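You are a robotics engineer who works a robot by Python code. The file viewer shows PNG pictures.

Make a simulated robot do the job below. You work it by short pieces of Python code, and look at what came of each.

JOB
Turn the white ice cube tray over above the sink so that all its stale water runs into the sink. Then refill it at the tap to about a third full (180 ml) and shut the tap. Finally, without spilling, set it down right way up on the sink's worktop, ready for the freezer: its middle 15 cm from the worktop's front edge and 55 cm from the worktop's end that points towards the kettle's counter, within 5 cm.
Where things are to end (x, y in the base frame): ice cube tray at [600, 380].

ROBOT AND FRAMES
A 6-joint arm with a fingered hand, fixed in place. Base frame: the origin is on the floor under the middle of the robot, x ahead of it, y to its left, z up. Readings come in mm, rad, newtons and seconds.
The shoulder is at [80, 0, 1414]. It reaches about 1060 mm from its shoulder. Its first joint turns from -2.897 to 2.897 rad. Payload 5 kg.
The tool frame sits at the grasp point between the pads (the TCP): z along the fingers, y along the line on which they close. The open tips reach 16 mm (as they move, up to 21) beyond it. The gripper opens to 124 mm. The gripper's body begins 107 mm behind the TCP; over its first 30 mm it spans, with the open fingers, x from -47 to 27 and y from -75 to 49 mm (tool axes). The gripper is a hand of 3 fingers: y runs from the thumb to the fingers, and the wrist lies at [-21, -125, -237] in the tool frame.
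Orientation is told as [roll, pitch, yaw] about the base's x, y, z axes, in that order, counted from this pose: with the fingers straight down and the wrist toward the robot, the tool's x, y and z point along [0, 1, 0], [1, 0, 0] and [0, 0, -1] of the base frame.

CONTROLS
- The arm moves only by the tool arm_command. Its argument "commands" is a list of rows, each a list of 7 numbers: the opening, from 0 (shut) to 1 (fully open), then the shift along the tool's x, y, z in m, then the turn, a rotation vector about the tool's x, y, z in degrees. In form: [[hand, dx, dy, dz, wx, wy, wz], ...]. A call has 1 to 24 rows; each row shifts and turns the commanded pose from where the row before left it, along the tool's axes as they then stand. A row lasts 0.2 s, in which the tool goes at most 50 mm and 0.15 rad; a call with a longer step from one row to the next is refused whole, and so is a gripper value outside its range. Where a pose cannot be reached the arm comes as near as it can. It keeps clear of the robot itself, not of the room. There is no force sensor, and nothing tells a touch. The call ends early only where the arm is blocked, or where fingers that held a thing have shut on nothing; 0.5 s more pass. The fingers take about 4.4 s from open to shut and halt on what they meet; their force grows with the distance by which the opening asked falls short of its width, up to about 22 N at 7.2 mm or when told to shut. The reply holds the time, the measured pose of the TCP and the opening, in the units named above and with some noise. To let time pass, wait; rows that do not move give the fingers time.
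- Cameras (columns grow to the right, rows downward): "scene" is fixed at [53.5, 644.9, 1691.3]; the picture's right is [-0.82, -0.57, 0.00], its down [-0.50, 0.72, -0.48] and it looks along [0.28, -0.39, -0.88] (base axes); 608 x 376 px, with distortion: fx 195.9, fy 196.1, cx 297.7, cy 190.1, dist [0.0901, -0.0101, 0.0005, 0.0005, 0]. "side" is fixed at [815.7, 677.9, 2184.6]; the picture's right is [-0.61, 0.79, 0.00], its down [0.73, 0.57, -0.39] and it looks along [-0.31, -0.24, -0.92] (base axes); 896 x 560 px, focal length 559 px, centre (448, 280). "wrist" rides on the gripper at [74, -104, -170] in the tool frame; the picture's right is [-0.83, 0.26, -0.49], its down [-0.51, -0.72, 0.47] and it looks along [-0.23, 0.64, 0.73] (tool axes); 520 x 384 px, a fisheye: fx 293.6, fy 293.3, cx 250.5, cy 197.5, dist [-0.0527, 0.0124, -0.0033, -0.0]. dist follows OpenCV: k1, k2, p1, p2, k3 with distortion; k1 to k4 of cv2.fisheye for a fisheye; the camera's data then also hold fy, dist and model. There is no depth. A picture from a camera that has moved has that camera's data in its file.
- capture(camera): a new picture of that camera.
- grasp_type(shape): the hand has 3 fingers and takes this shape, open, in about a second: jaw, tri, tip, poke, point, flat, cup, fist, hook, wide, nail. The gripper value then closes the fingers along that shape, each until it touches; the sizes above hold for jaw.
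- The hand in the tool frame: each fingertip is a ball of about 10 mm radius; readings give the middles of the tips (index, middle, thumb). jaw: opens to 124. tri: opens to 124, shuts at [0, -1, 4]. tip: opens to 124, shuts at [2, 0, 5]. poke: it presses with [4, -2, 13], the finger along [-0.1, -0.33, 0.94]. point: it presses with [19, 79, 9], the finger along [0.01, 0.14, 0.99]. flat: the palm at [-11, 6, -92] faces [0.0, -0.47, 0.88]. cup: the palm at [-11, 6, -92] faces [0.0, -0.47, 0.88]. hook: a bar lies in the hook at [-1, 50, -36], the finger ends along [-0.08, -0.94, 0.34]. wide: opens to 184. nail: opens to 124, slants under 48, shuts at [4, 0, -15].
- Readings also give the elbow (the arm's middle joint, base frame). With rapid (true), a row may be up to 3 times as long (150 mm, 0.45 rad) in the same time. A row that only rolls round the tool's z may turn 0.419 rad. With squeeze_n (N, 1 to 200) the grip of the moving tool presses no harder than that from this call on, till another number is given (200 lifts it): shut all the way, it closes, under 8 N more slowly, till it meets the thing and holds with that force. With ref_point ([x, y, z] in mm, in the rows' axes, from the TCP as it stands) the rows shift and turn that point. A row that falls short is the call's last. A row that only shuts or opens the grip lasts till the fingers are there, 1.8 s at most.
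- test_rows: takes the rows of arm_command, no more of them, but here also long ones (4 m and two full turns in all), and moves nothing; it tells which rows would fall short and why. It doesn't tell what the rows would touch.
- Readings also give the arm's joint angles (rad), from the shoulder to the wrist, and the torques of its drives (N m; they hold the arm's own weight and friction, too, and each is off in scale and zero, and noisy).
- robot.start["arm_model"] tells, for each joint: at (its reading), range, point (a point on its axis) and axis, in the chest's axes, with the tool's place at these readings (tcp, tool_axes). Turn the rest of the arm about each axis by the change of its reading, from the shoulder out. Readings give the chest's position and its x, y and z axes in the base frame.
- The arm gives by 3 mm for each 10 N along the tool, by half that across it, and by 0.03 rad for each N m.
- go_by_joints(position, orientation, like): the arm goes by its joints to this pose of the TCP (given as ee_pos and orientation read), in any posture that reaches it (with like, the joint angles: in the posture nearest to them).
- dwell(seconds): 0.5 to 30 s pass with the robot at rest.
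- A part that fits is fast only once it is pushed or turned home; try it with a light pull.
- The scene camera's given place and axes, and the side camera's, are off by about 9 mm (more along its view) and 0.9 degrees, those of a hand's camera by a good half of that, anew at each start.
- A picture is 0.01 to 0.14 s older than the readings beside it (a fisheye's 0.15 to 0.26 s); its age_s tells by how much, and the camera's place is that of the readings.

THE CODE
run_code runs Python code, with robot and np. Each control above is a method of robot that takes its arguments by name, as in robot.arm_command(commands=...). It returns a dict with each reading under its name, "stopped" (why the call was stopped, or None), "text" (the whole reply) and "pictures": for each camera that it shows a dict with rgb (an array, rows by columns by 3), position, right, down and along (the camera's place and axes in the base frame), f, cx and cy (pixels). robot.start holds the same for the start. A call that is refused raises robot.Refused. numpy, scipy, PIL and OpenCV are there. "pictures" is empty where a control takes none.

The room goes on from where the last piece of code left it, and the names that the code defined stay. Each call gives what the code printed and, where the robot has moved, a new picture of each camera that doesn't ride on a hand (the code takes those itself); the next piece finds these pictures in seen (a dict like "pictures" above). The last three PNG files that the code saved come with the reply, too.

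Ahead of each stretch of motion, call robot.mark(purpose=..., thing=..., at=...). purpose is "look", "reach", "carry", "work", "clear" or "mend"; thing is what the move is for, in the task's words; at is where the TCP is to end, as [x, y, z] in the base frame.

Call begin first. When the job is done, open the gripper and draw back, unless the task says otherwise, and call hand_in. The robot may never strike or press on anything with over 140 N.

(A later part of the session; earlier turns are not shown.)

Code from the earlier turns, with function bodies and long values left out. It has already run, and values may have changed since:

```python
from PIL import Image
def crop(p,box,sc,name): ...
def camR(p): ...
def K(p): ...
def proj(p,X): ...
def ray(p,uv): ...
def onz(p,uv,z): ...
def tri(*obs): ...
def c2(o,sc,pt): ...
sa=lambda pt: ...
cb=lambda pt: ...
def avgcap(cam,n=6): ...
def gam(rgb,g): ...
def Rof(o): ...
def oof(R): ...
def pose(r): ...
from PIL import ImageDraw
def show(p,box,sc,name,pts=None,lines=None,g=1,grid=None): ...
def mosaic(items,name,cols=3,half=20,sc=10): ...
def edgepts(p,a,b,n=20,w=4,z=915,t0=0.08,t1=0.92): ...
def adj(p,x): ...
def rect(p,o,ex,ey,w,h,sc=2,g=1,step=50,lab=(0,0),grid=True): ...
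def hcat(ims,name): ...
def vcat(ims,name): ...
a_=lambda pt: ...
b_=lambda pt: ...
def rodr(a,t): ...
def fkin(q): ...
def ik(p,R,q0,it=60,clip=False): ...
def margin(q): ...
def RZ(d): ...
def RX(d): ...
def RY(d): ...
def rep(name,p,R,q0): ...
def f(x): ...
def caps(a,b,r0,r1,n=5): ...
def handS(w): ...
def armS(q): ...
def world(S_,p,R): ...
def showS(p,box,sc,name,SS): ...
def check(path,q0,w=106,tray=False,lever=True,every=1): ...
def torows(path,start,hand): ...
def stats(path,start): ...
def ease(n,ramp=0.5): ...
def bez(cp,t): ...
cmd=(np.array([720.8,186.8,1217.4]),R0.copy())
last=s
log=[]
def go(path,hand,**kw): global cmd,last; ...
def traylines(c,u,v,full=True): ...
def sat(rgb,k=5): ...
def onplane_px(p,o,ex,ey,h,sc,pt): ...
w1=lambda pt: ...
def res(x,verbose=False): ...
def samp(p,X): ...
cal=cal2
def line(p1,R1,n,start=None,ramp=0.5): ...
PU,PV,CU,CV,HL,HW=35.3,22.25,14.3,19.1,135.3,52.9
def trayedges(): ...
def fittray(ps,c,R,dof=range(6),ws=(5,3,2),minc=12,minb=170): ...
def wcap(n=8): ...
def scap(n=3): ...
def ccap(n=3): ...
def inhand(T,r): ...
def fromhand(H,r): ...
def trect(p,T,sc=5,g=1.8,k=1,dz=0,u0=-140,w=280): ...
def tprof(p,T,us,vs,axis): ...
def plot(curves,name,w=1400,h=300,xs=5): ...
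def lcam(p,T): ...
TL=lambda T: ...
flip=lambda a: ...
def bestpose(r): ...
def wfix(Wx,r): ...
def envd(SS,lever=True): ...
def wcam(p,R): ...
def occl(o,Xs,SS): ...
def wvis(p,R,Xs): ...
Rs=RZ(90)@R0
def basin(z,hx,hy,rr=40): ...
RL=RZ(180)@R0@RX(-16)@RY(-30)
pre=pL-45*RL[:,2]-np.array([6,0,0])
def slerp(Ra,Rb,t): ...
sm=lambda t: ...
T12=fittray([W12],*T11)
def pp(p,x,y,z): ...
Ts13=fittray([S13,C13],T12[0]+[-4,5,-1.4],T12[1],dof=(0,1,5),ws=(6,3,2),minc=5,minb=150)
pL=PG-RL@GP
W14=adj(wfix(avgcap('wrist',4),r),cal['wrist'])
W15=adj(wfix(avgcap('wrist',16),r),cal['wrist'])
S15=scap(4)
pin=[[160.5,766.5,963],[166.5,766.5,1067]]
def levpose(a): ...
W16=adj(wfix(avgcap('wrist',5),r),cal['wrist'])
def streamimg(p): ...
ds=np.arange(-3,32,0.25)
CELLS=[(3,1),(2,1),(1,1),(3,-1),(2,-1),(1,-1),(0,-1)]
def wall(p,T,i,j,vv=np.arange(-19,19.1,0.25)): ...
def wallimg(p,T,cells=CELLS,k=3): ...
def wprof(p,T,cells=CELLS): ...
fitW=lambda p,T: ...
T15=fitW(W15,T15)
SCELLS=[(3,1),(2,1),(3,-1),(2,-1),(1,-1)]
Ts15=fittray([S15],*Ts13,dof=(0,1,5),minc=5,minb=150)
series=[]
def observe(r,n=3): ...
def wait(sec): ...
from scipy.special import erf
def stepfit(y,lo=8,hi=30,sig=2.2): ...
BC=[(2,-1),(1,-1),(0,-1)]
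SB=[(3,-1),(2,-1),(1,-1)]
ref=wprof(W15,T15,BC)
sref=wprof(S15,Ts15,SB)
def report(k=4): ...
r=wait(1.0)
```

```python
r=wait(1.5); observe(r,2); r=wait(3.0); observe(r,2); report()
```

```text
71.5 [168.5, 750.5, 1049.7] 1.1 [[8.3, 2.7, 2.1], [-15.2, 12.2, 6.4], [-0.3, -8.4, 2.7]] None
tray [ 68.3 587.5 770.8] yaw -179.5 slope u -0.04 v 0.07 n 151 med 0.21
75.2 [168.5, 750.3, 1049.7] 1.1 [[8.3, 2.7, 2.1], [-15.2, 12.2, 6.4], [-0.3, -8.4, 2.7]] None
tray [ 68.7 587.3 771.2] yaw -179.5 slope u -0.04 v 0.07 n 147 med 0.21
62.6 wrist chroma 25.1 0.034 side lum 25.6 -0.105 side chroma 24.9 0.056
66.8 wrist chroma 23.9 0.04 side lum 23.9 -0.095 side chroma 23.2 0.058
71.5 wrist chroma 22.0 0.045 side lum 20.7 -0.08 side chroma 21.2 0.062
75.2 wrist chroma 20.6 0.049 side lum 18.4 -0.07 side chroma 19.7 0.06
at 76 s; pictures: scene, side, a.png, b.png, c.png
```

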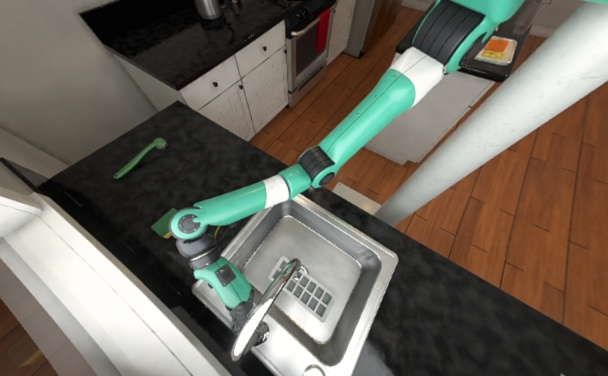

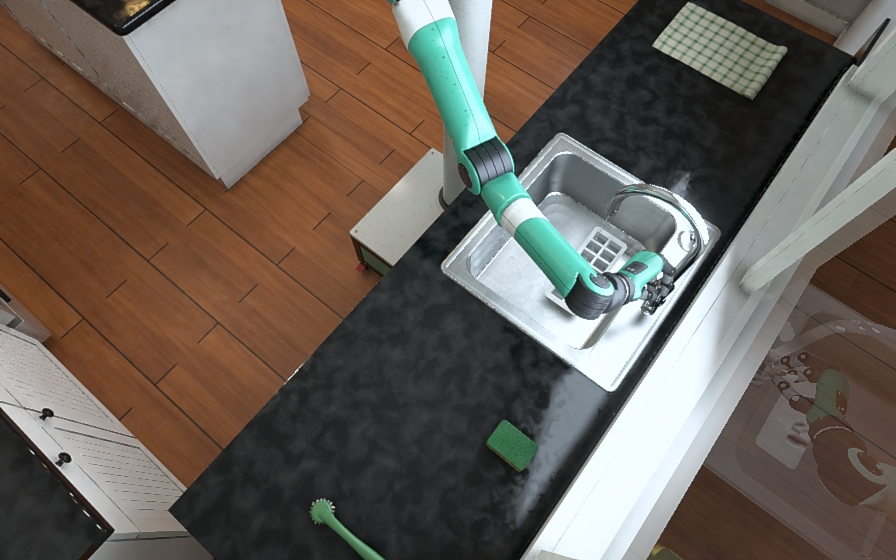

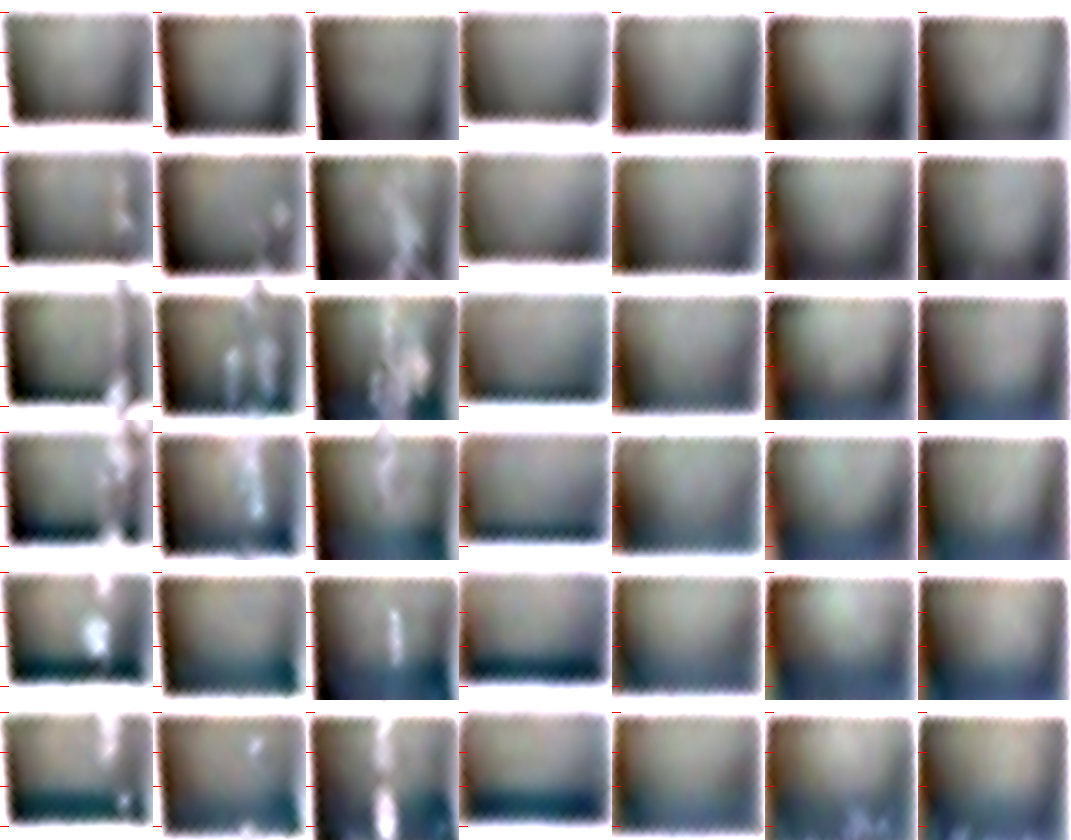

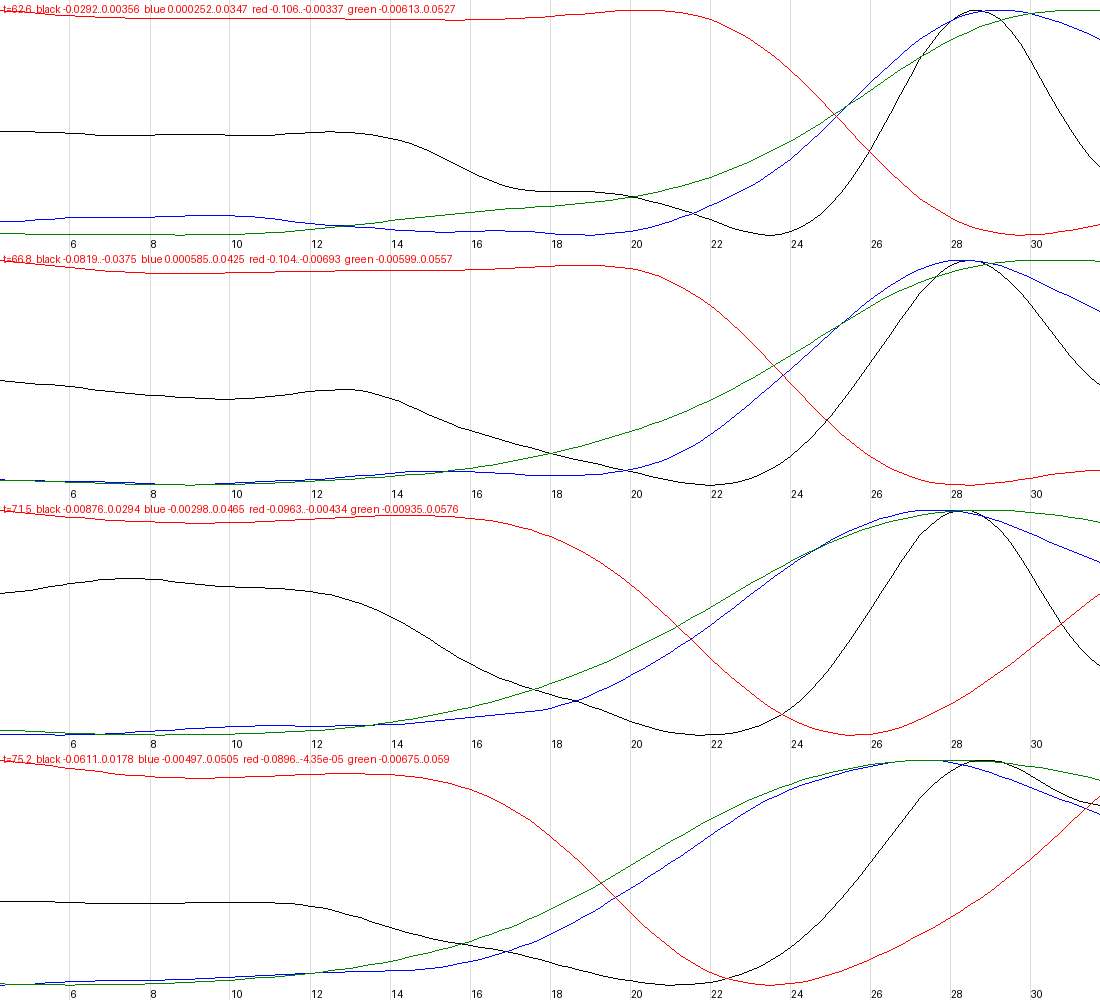

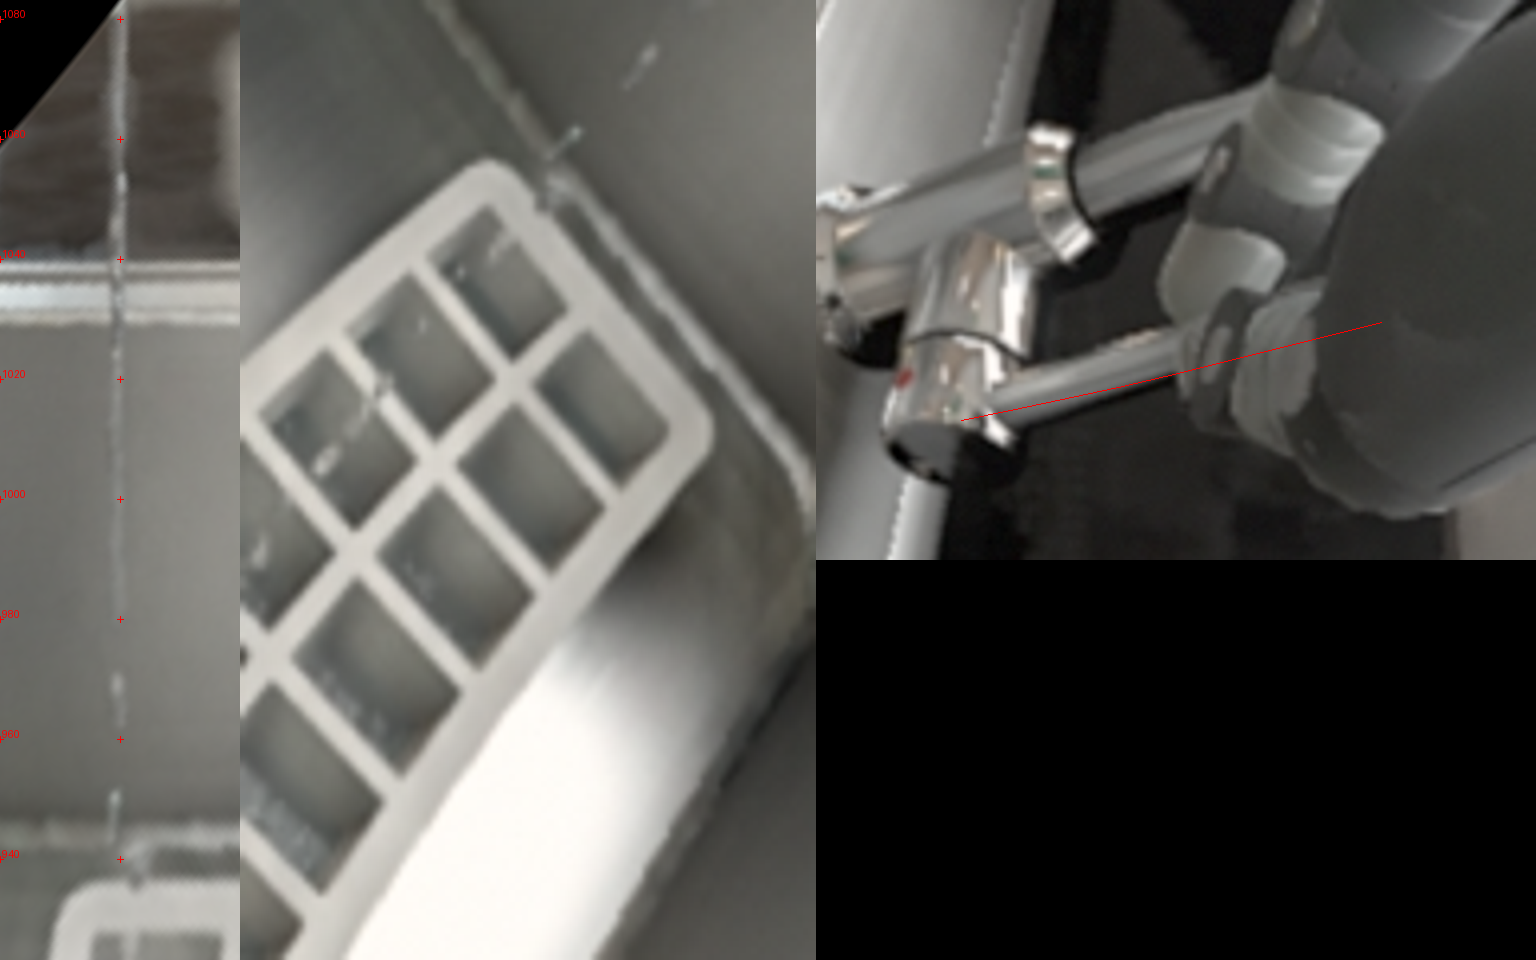

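```python
robot.mark(purpose='work',thing='tap',at=levpose(-1.5)[0].round().tolist())
r=go([levpose(a) for a in (5,1.5,-0.7,-1.5)],0.0); r18=r
observe(r,4); report()
```

```text
t 76.8 stopped None pos [ 169.2  759.7 1050.6] err [ 2.4 -4.2  1. ] [-1.3   0.05  0.17] w 1.1 pics []
  q [-1.187, 0.894, 0.0, 0.897, 1.035, -1.613, -1.908] tau [-1.03, 26.59, -1.28, 11.12, 3.98, 3.24, -1.0] tips [[8.6, 3.5, 3.1], [-15.2, 12.2, 6.4], [1.0, -8.9, 2.9]]
tray [ 68.8 587.5 771.6] yaw -179.5 slope u -0.04 v 0.07 n 141 med 0.19
66.8 wrist chroma 23.9 0.04 side lum 23.9 -0.095 side chroma 23.2 0.058
71.5 wrist chroma 22.0 0.045 side lum 20.7 -0.08 side chroma 21.2 0.062
75.2 wrist chroma 20.6 0.049 side lum 18.4 -0.07 side chroma 19.7 0.06
76.8 wrist chroma 19.7 0.048 side lum 17.3 -0.027 side chroma 19.4 0.034
at 78 s; pictures: scene, side, a.png, b.png, c.png
```

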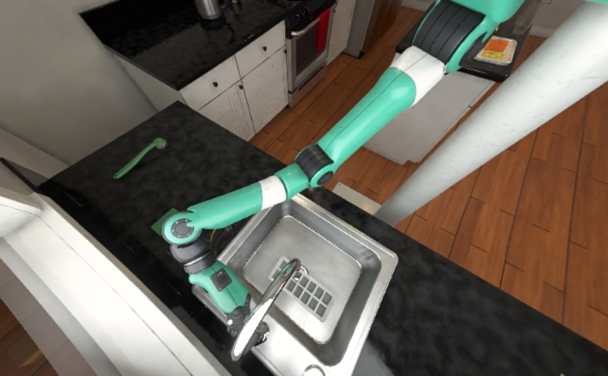

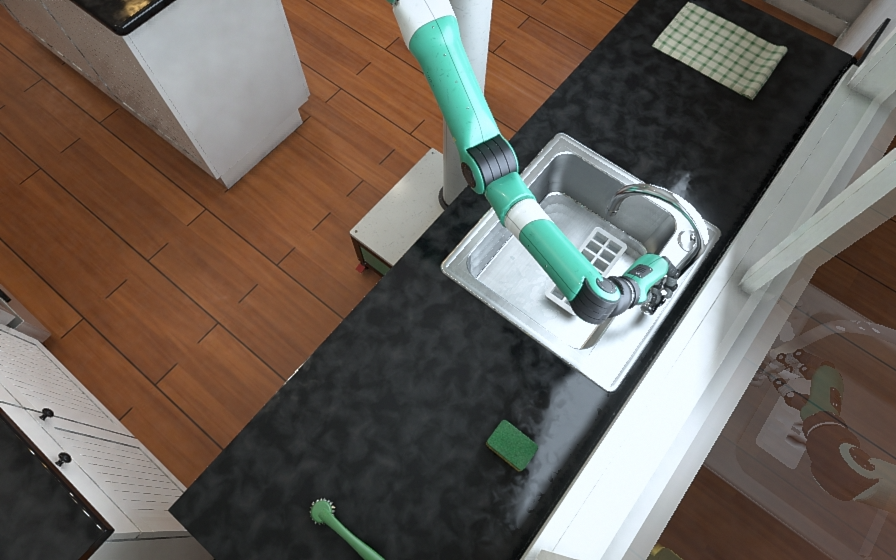

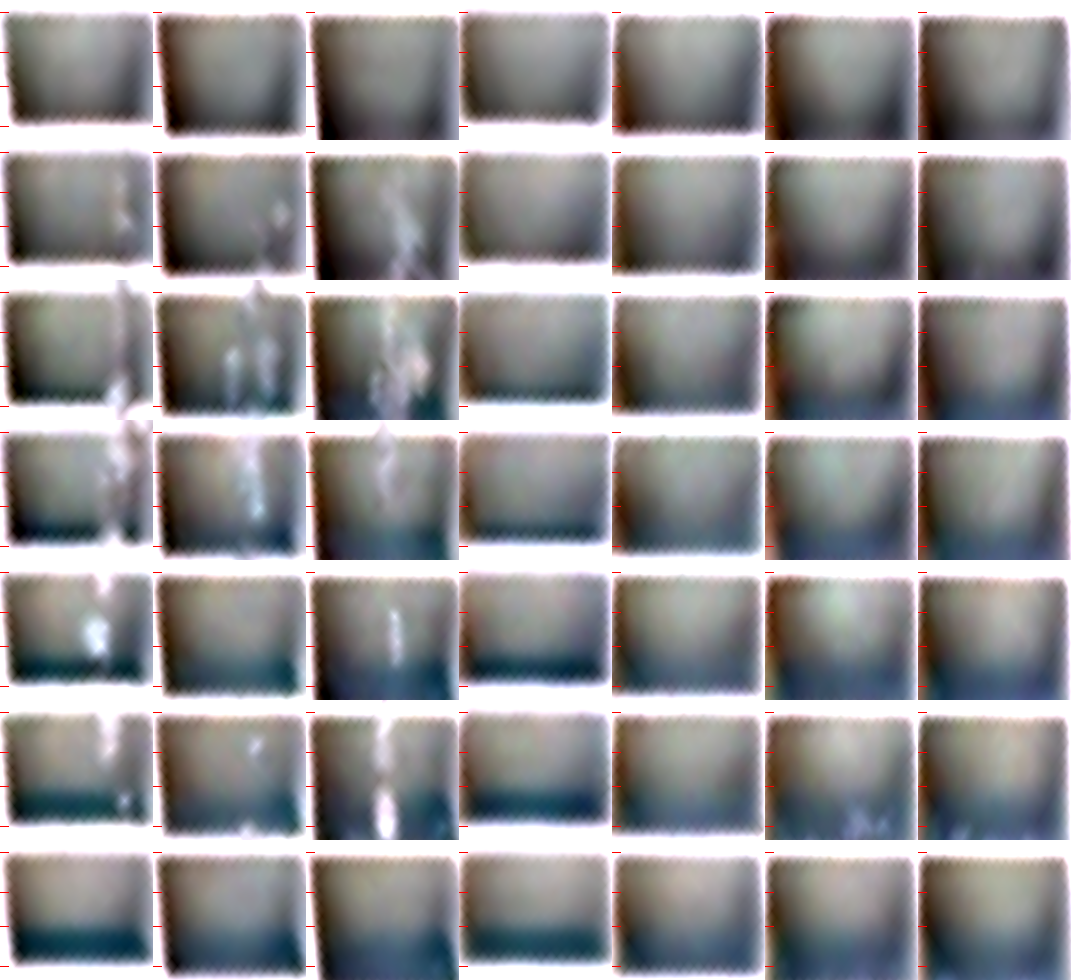

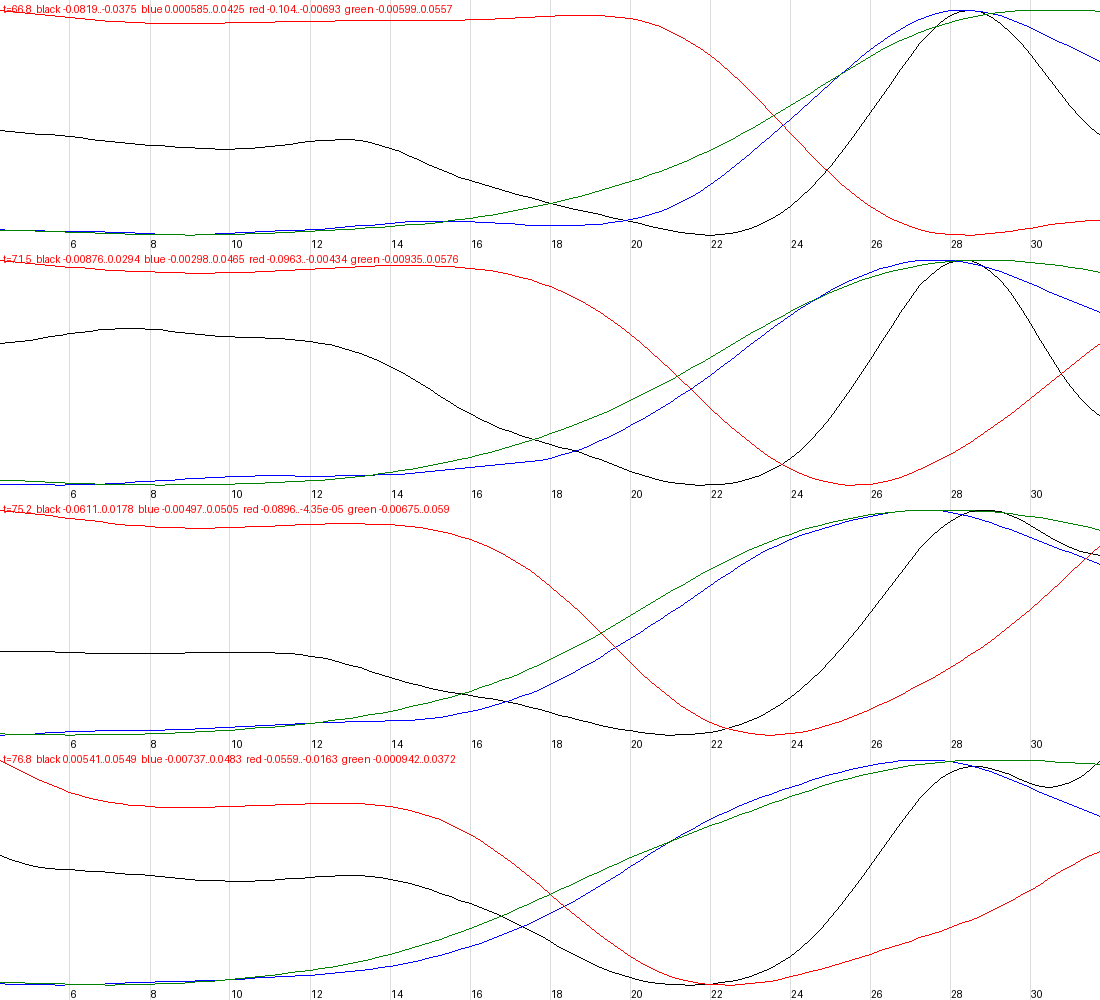

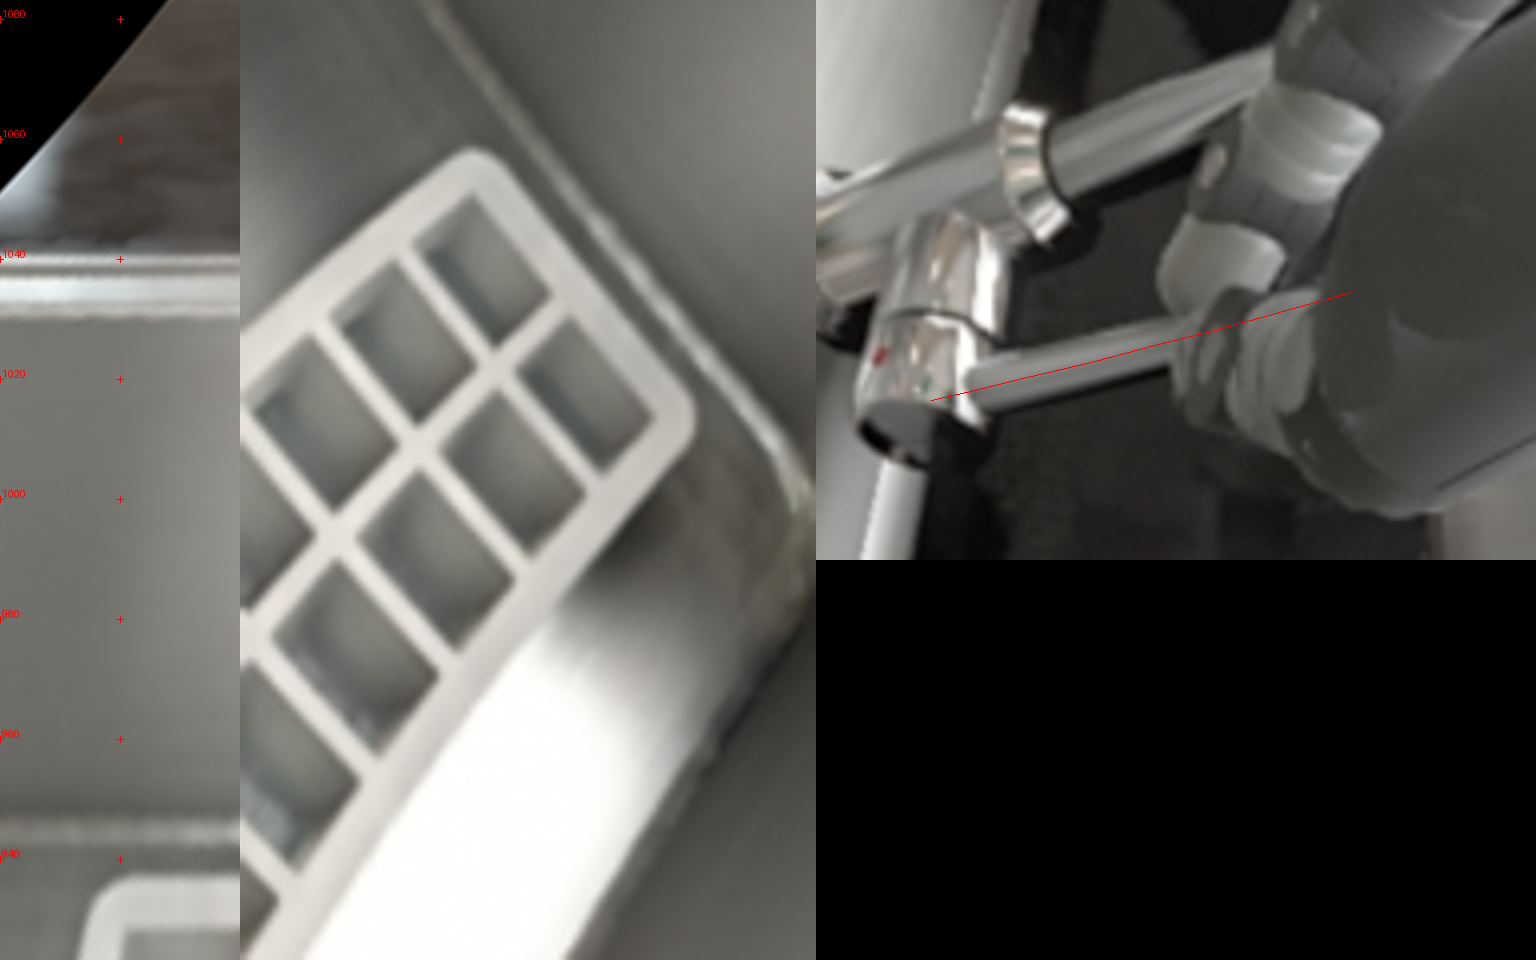

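```python
observe(r,12); report(2)
t,w,T,Sx=series[-1]
for c in CELLS:
    d=wprof(w,T,[c])-wprof(W15,T15,[c]); print(c,'lum',*stepfit(d.mean(1),10,23,1.3),'chroma',*stepfit(d[:,2]-d[:,0],8,25,2))
GT=np.array([T12[0][0]-2,T12[0][1]-0.5,763.0]); print(GT,T12[0])
top=GT+[0,0,45]
tt=ease(24,0.3); uu=np.r_[np.zeros(5),ease(18,0.35),1]
pG=[(bez([cmd[0],pL-95*RL[:,2]-np.array([25,0,0]),[215,670,1130],[340,560,930],[90,587,880],top+[0,0,25],top],t),slerp(RL,Rs,u)) for t,u in zip(tt,uu)]
stats(pG,cmd); hG=[0.28]*6+[1.0]*18
q=np.array(last['joint angles'])
for i,(pp_,h) in enumerate(zip(pG,hG)): q=check([pp_],q,min(124,35+5.6*max(0,i-5)))
```

```text
tray [ 69.  587.2 772.7] yaw -179.6 slope u -0.04 v 0.07 n 144 med 0.22
76.8 wrist chroma 19.7 0.048 side lum 17.3 -0.027 side chroma 19.4 0.034
76.8 wrist chroma 19.8 0.046 side lum 17.3 -0.026 side chroma 19.7 0.036
(3, 1) lum 17.6 -0.044 chroma 18.8 0.046
(2, 1) lum 17.9 -0.028 chroma 19.1 0.039
(1, 1) lum 17.9 -0.047 chroma 20.0 0.04
(3, -1) lum 18.1 -0.034 chroma 18.1 0.045
(2, -1) lum 15.4 -0.009 chroma 19.9 0.046
(1, -1) lum 17.6 -0.022 chroma 19.0 0.044
(0, -1) lum 16.9 -0.047 chroma 19.2 0.037
[ 65.555 586.658 763.   ] [ 67.555 587.158 773.556]
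n 24 max step 33.8 mm 0.128 rad; max hor acc 166 ver 210 mm/s2
0 [ 167.  763. 1051.] [-1.19  0.89  0.9   1.04 -1.6  -1.92] e0.000 m0.41 dq0.01 hand [116.   1.  38.] arm [218. 144. 139.] 
0 [ 167.  760. 1055.] [-1.19  0.88  0.93  1.04 -1.61 -1.9 ] e0.000 m0.40 dq0.03 hand [121.   2.  40.] arm [216. 145. 144.] 
0 [ 167.  754. 1064.] [-1.18  0.86  0.99  1.04 -1.63 -1.87] e0.000 m0.37 dq0.05 hand [130.   4.  43.] arm [212. 147. 154.] 
0 [ 169.  744. 1075.] [-1.17  0.85  1.05  1.05 -1.66 -1.83] e0.000 m0.34 dq0.07 hand [141.  12.  50.] arm [205. 152. 168.] 
0 [ 174.  731. 1085.] [-1.16  0.82  1.13  1.06 -1.7  -1.8 ] e0.000 m0.31 dq0.07 hand [151.  25.  63.] arm [198. 160. 185.] 
0 [ 183.  715. 1090.] [-1.14  0.79  1.2   1.07 -1.73 -1.77] e0.000 m0.27 dq0.07 hand [155.  36.  79.] arm [192. 171. 201.] 
0 [ 194.  696. 1086.] [-1.11  0.75  1.27  1.07 -1.75 -1.73] e0.000 m0.25 dq0.07 hand [151.  47.  96.] arm [178. 184. 218.] 
0 [ 204.  677. 1073.] [-1.09  0.69  1.35  1.07 -1.75 -1.68] e0.000 m0.25 dq0.08 hand [142.  58. 114.] arm [160. 196. 234.] 
0 [ 212.  659. 1054.] [-1.07  0.62  1.43  1.05 -1.73 -1.62] e0.000 m0.28 dq0.08 hand [131.  62. 132.] arm [140. 207. 252.] 
0 [ 215.  641. 1030.] [-1.06  0.54  1.5   1.01 -1.69 -1.54] e0.000 m0.32 dq0.08 hand [121.  59. 148.] arm [120. 212. 271.] 
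0 [ 212.  626. 1003.] [-1.06  0.46  1.58  0.95 -1.63 -1.46] e0.000 m0.38 dq0.09 hand [102.  55. 160.] arm [102. 211. 289.] 
0 [203. 613. 975.] [-1.08  0.37  1.64  0.89 -1.56 -1.36] e0.000 m0.45 dq0.10 hand [ 88.  52. 172.] arm [ 90. 201. 306.] 
0 [188. 602. 947.] [-1.11  0.29  1.69  0.81 -1.47 -1.25] e0.000 m0.54 dq0.11 hand [ 74.  56. 182.] arm [ 80. 183. 321.] 
0 [169. 595. 920.] [-1.16  0.22  1.73  0.72 -1.38 -1.13] e0.000 m0.63 dq0.13 hand [ 66.  68. 182.] arm [ 70. 161. 331.] 
0 [146. 590. 896.] [-1.23  0.17  1.76  0.62 -1.29 -0.98] e0.000 m0.72 dq0.15 hand [ 63.  79. 181.] arm [ 62. 137. 337.] 
0 [123. 587. 874.] [-1.31  0.13  1.76  0.5  -1.21 -0.81] e0.000 m0.80 dq0.17 hand [ 56.  81. 177.] arm [ 54. 116. 339.] 
0 [102. 586. 856.] [-1.38  0.11  1.75  0.37 -1.15 -0.61] e0.000 m0.81 dq0.19 hand [ 51.  75. 173.] arm [ 49. 100. 338.] 
0 [ 85. 586. 840.] [-1.45  0.1   1.73  0.24 -1.12 -0.42] e0.000 m0.83 dq0.19 hand [ 45.  71. 169.] arm [ 46.  89. 334.] 
0 [ 74. 586. 828.] [-1.5   0.11  1.71  0.14 -1.12 -0.25] e0.000 m0.86 dq0.17 hand [ 41.  68. 166.] arm [ 44.  83. 330.] 
0 [ 68. 587. 819.] [-1.53  0.12  1.68  0.07 -1.13 -0.13] e0.000 m0.88 dq0.12 hand [ 38.  67. 164.] arm [ 42.  79. 325.] 
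0 [ 66. 587. 813.] [-1.55  0.13  1.67  0.03 -1.13 -0.06] e0.000 m0.87 dq0.08 hand [ 36.  65. 163.] arm [ 42.  78. 321.] 
0 [ 66. 587. 810.] [-1.55  0.13  1.65  0.01 -1.14 -0.02] e0.000 m0.87 dq0.04 hand [ 34.  65. 161.] arm [ 41.  77. 320.] 
0 [ 66. 587. 808.] [-1.56  0.13  1.65  0.01 -1.14 -0.02] e0.000 m0.87 dq0.01 hand [ 34.  65. 161.] arm [ 41.  78. 319.] 
0 [ 66. 587. 808.] [-1.56  0.13  1.65  0.01 -1.14 -0.02] e0.000 m0.87 dq0.00 hand [ 34.  65. 161.] arm [ 41.  78. 319.]
at 79 s; pictures: a.png, b.png, c.png
```

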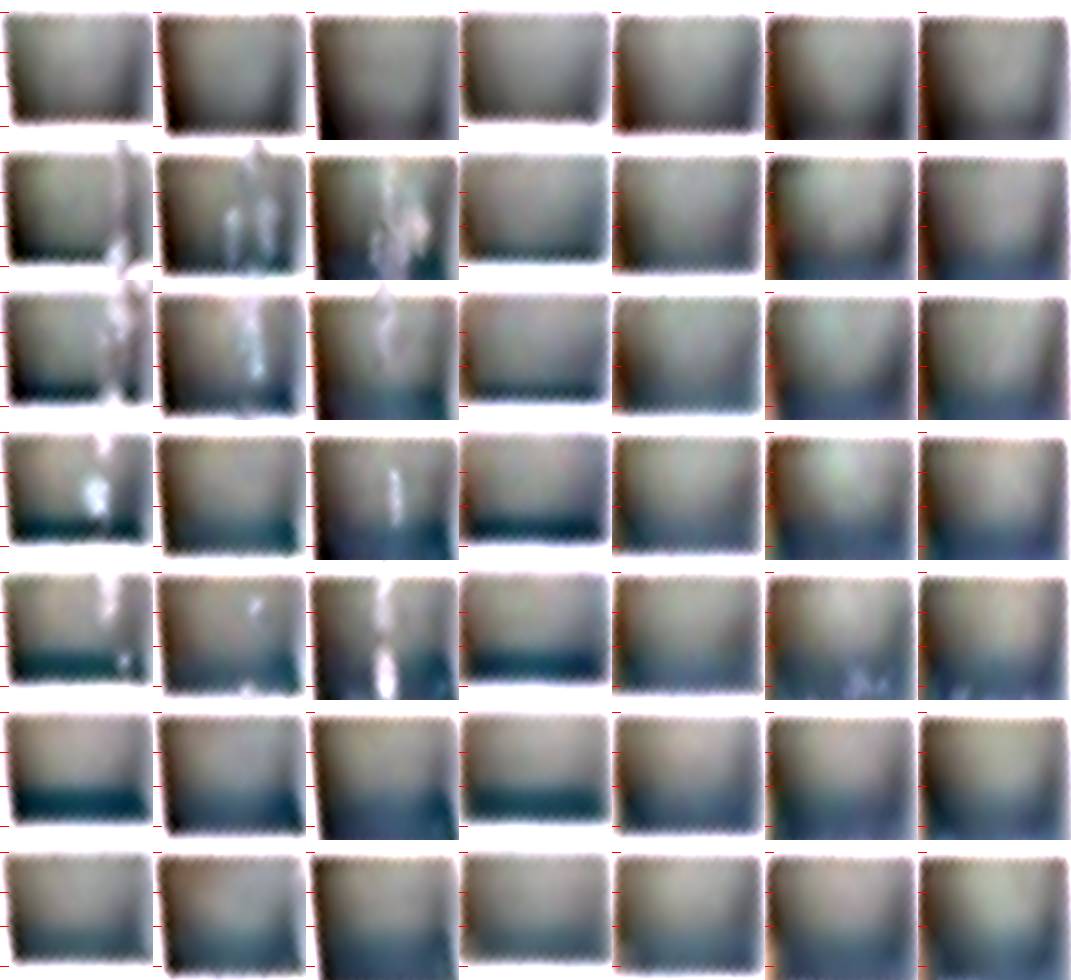

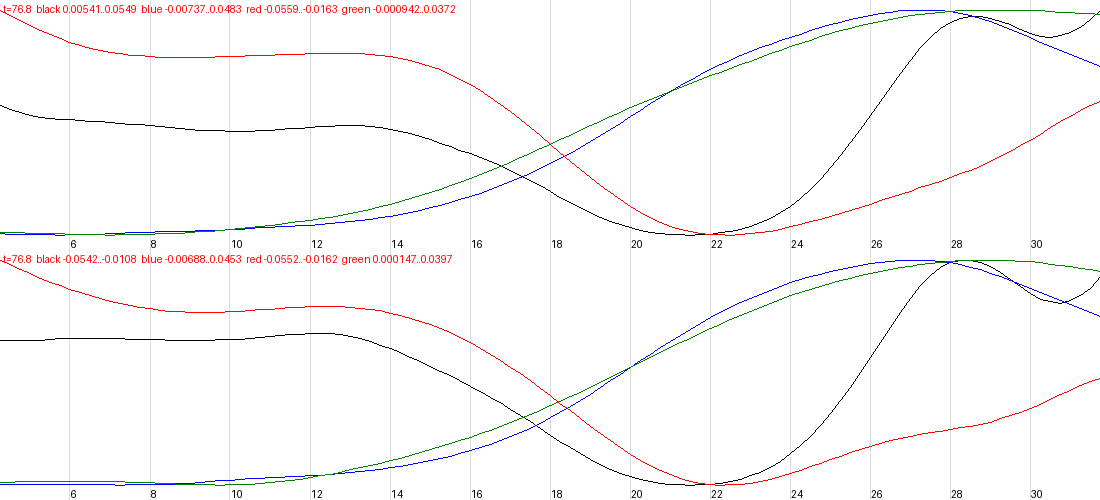

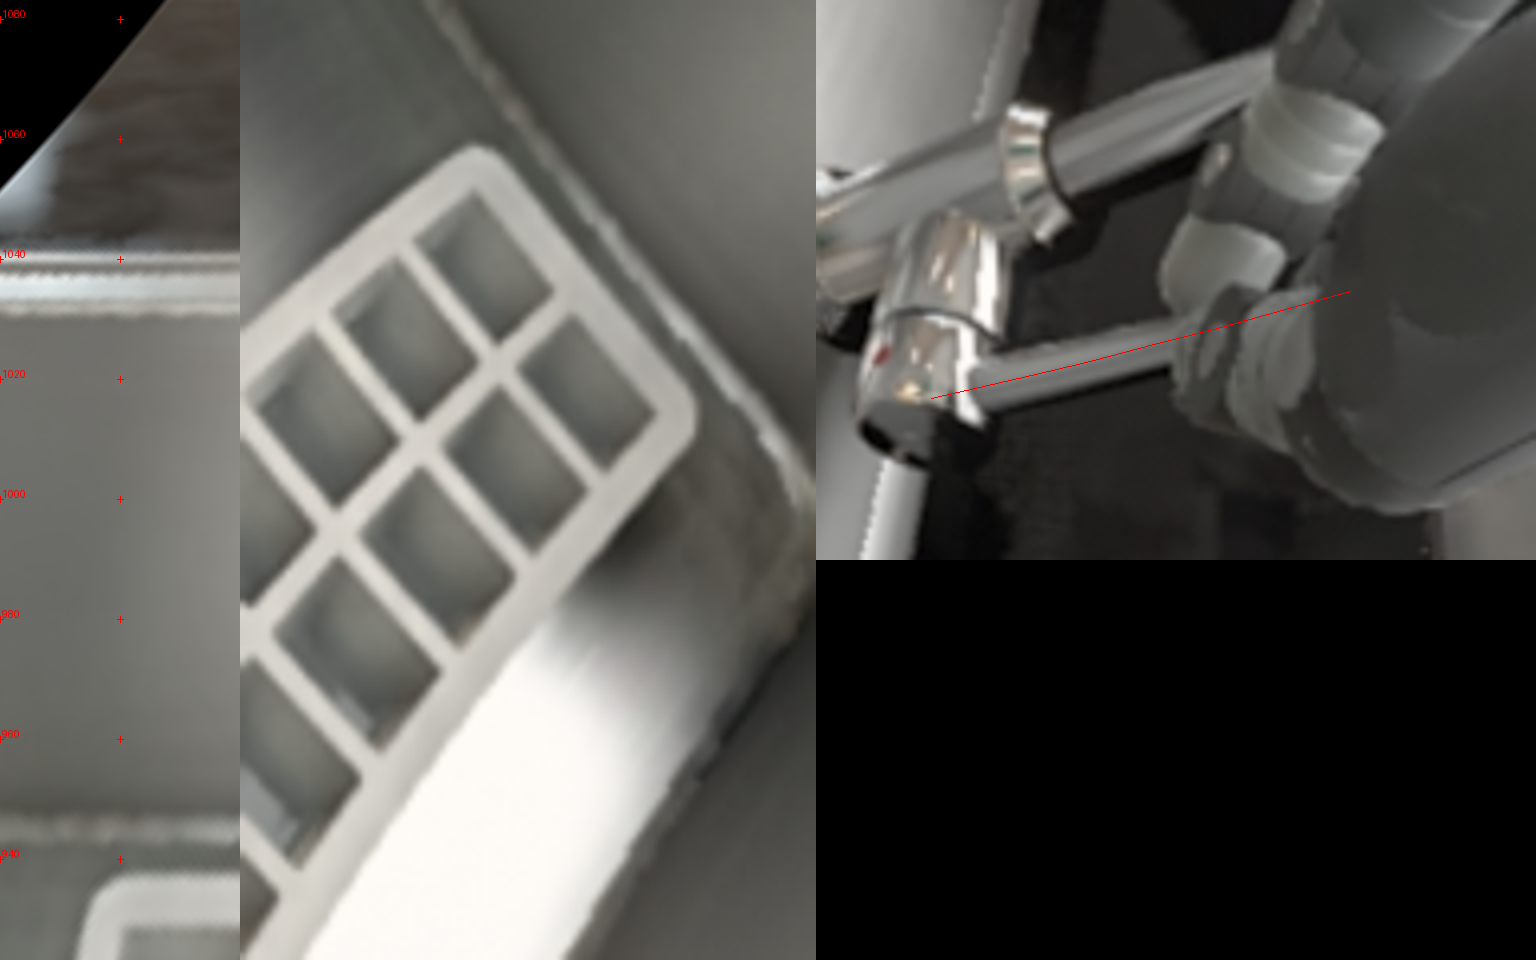

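```python
robot.mark(purpose='clear',thing='tap',at=pre.round().tolist())
r=go([cmd],0.25); r19=r
W19=adj(wfix(avgcap('wrist',2),r),cal['wrist'])
hcat([streamimg(W19).crop((0,100,240,660)),show(W19,(140,180,320,320),4,'c.png',None,[pin],g=0.7),show(W14,(140,180,320,320),4,'c.png',None,[pin],g=0.7)],'c.png')
tp=np.array(r['fingertips'])
if tp[0,1]>18 and tp[1,1]>18 and tp[2,1]<-18:
    robot.mark(purpose='reach',thing='ice cube tray',at=GT.round().tolist())
    r=go(pG,hG); r20=r
    W20=adj(wfix(avgcap('wrist',10),r),cal['wrist']); T20=fittray([W20],*T12); S20=scap(2)
    show(W20,(0,0,520,384),2.6,'a.png',None,[pin])
    vcat([trect(W20,T20,5,1,5),trect(W20,T20,5,1.5,1)],'b.png'); print(lcam(W20,T20))
```

```text
t 81.3 stopped None pos [ 167.5  764.7 1050.6] err [0.7 0.8 1. ] [-0.03 -0.01  0.03] w 29.9 pics []
  q [-1.189, 0.892, 0.0, 0.894, 1.04, -1.597, -1.923] tau [1.71, 21.74, -0.77, 9.44, 2.38, 0.33, 0.34] tips [[9.3, 24.7, 4.9], [-15.0, 25.7, 5.2], [0.6, -27.0, 4.3]]
t 86.2 stopped None pos [ 65.3 586.  808. ] err [-0.3 -0.7  0. ] [-0.06  0.29  0.13] w 122.4 pics []
  q [-1.555, 0.131, 0.0, 1.651, 0.014, -1.134, -0.016] tau [2.04, 12.83, -1.74, 10.51, 0.44, 1.13, 0.09] tips [[9.8, 68.9, 5.5], [-15.6, 70.9, 4.4], [-0.3, -73.3, 2.0]]
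tray [ 67.6 587.6 772.7] yaw -179.5 slope u -0.04 v -0.04 n 161 med 0.10
[ 70.654 104.751 209.46 ]
at 86 s; pictures: scene, side, c.png, a.png, b.png
```

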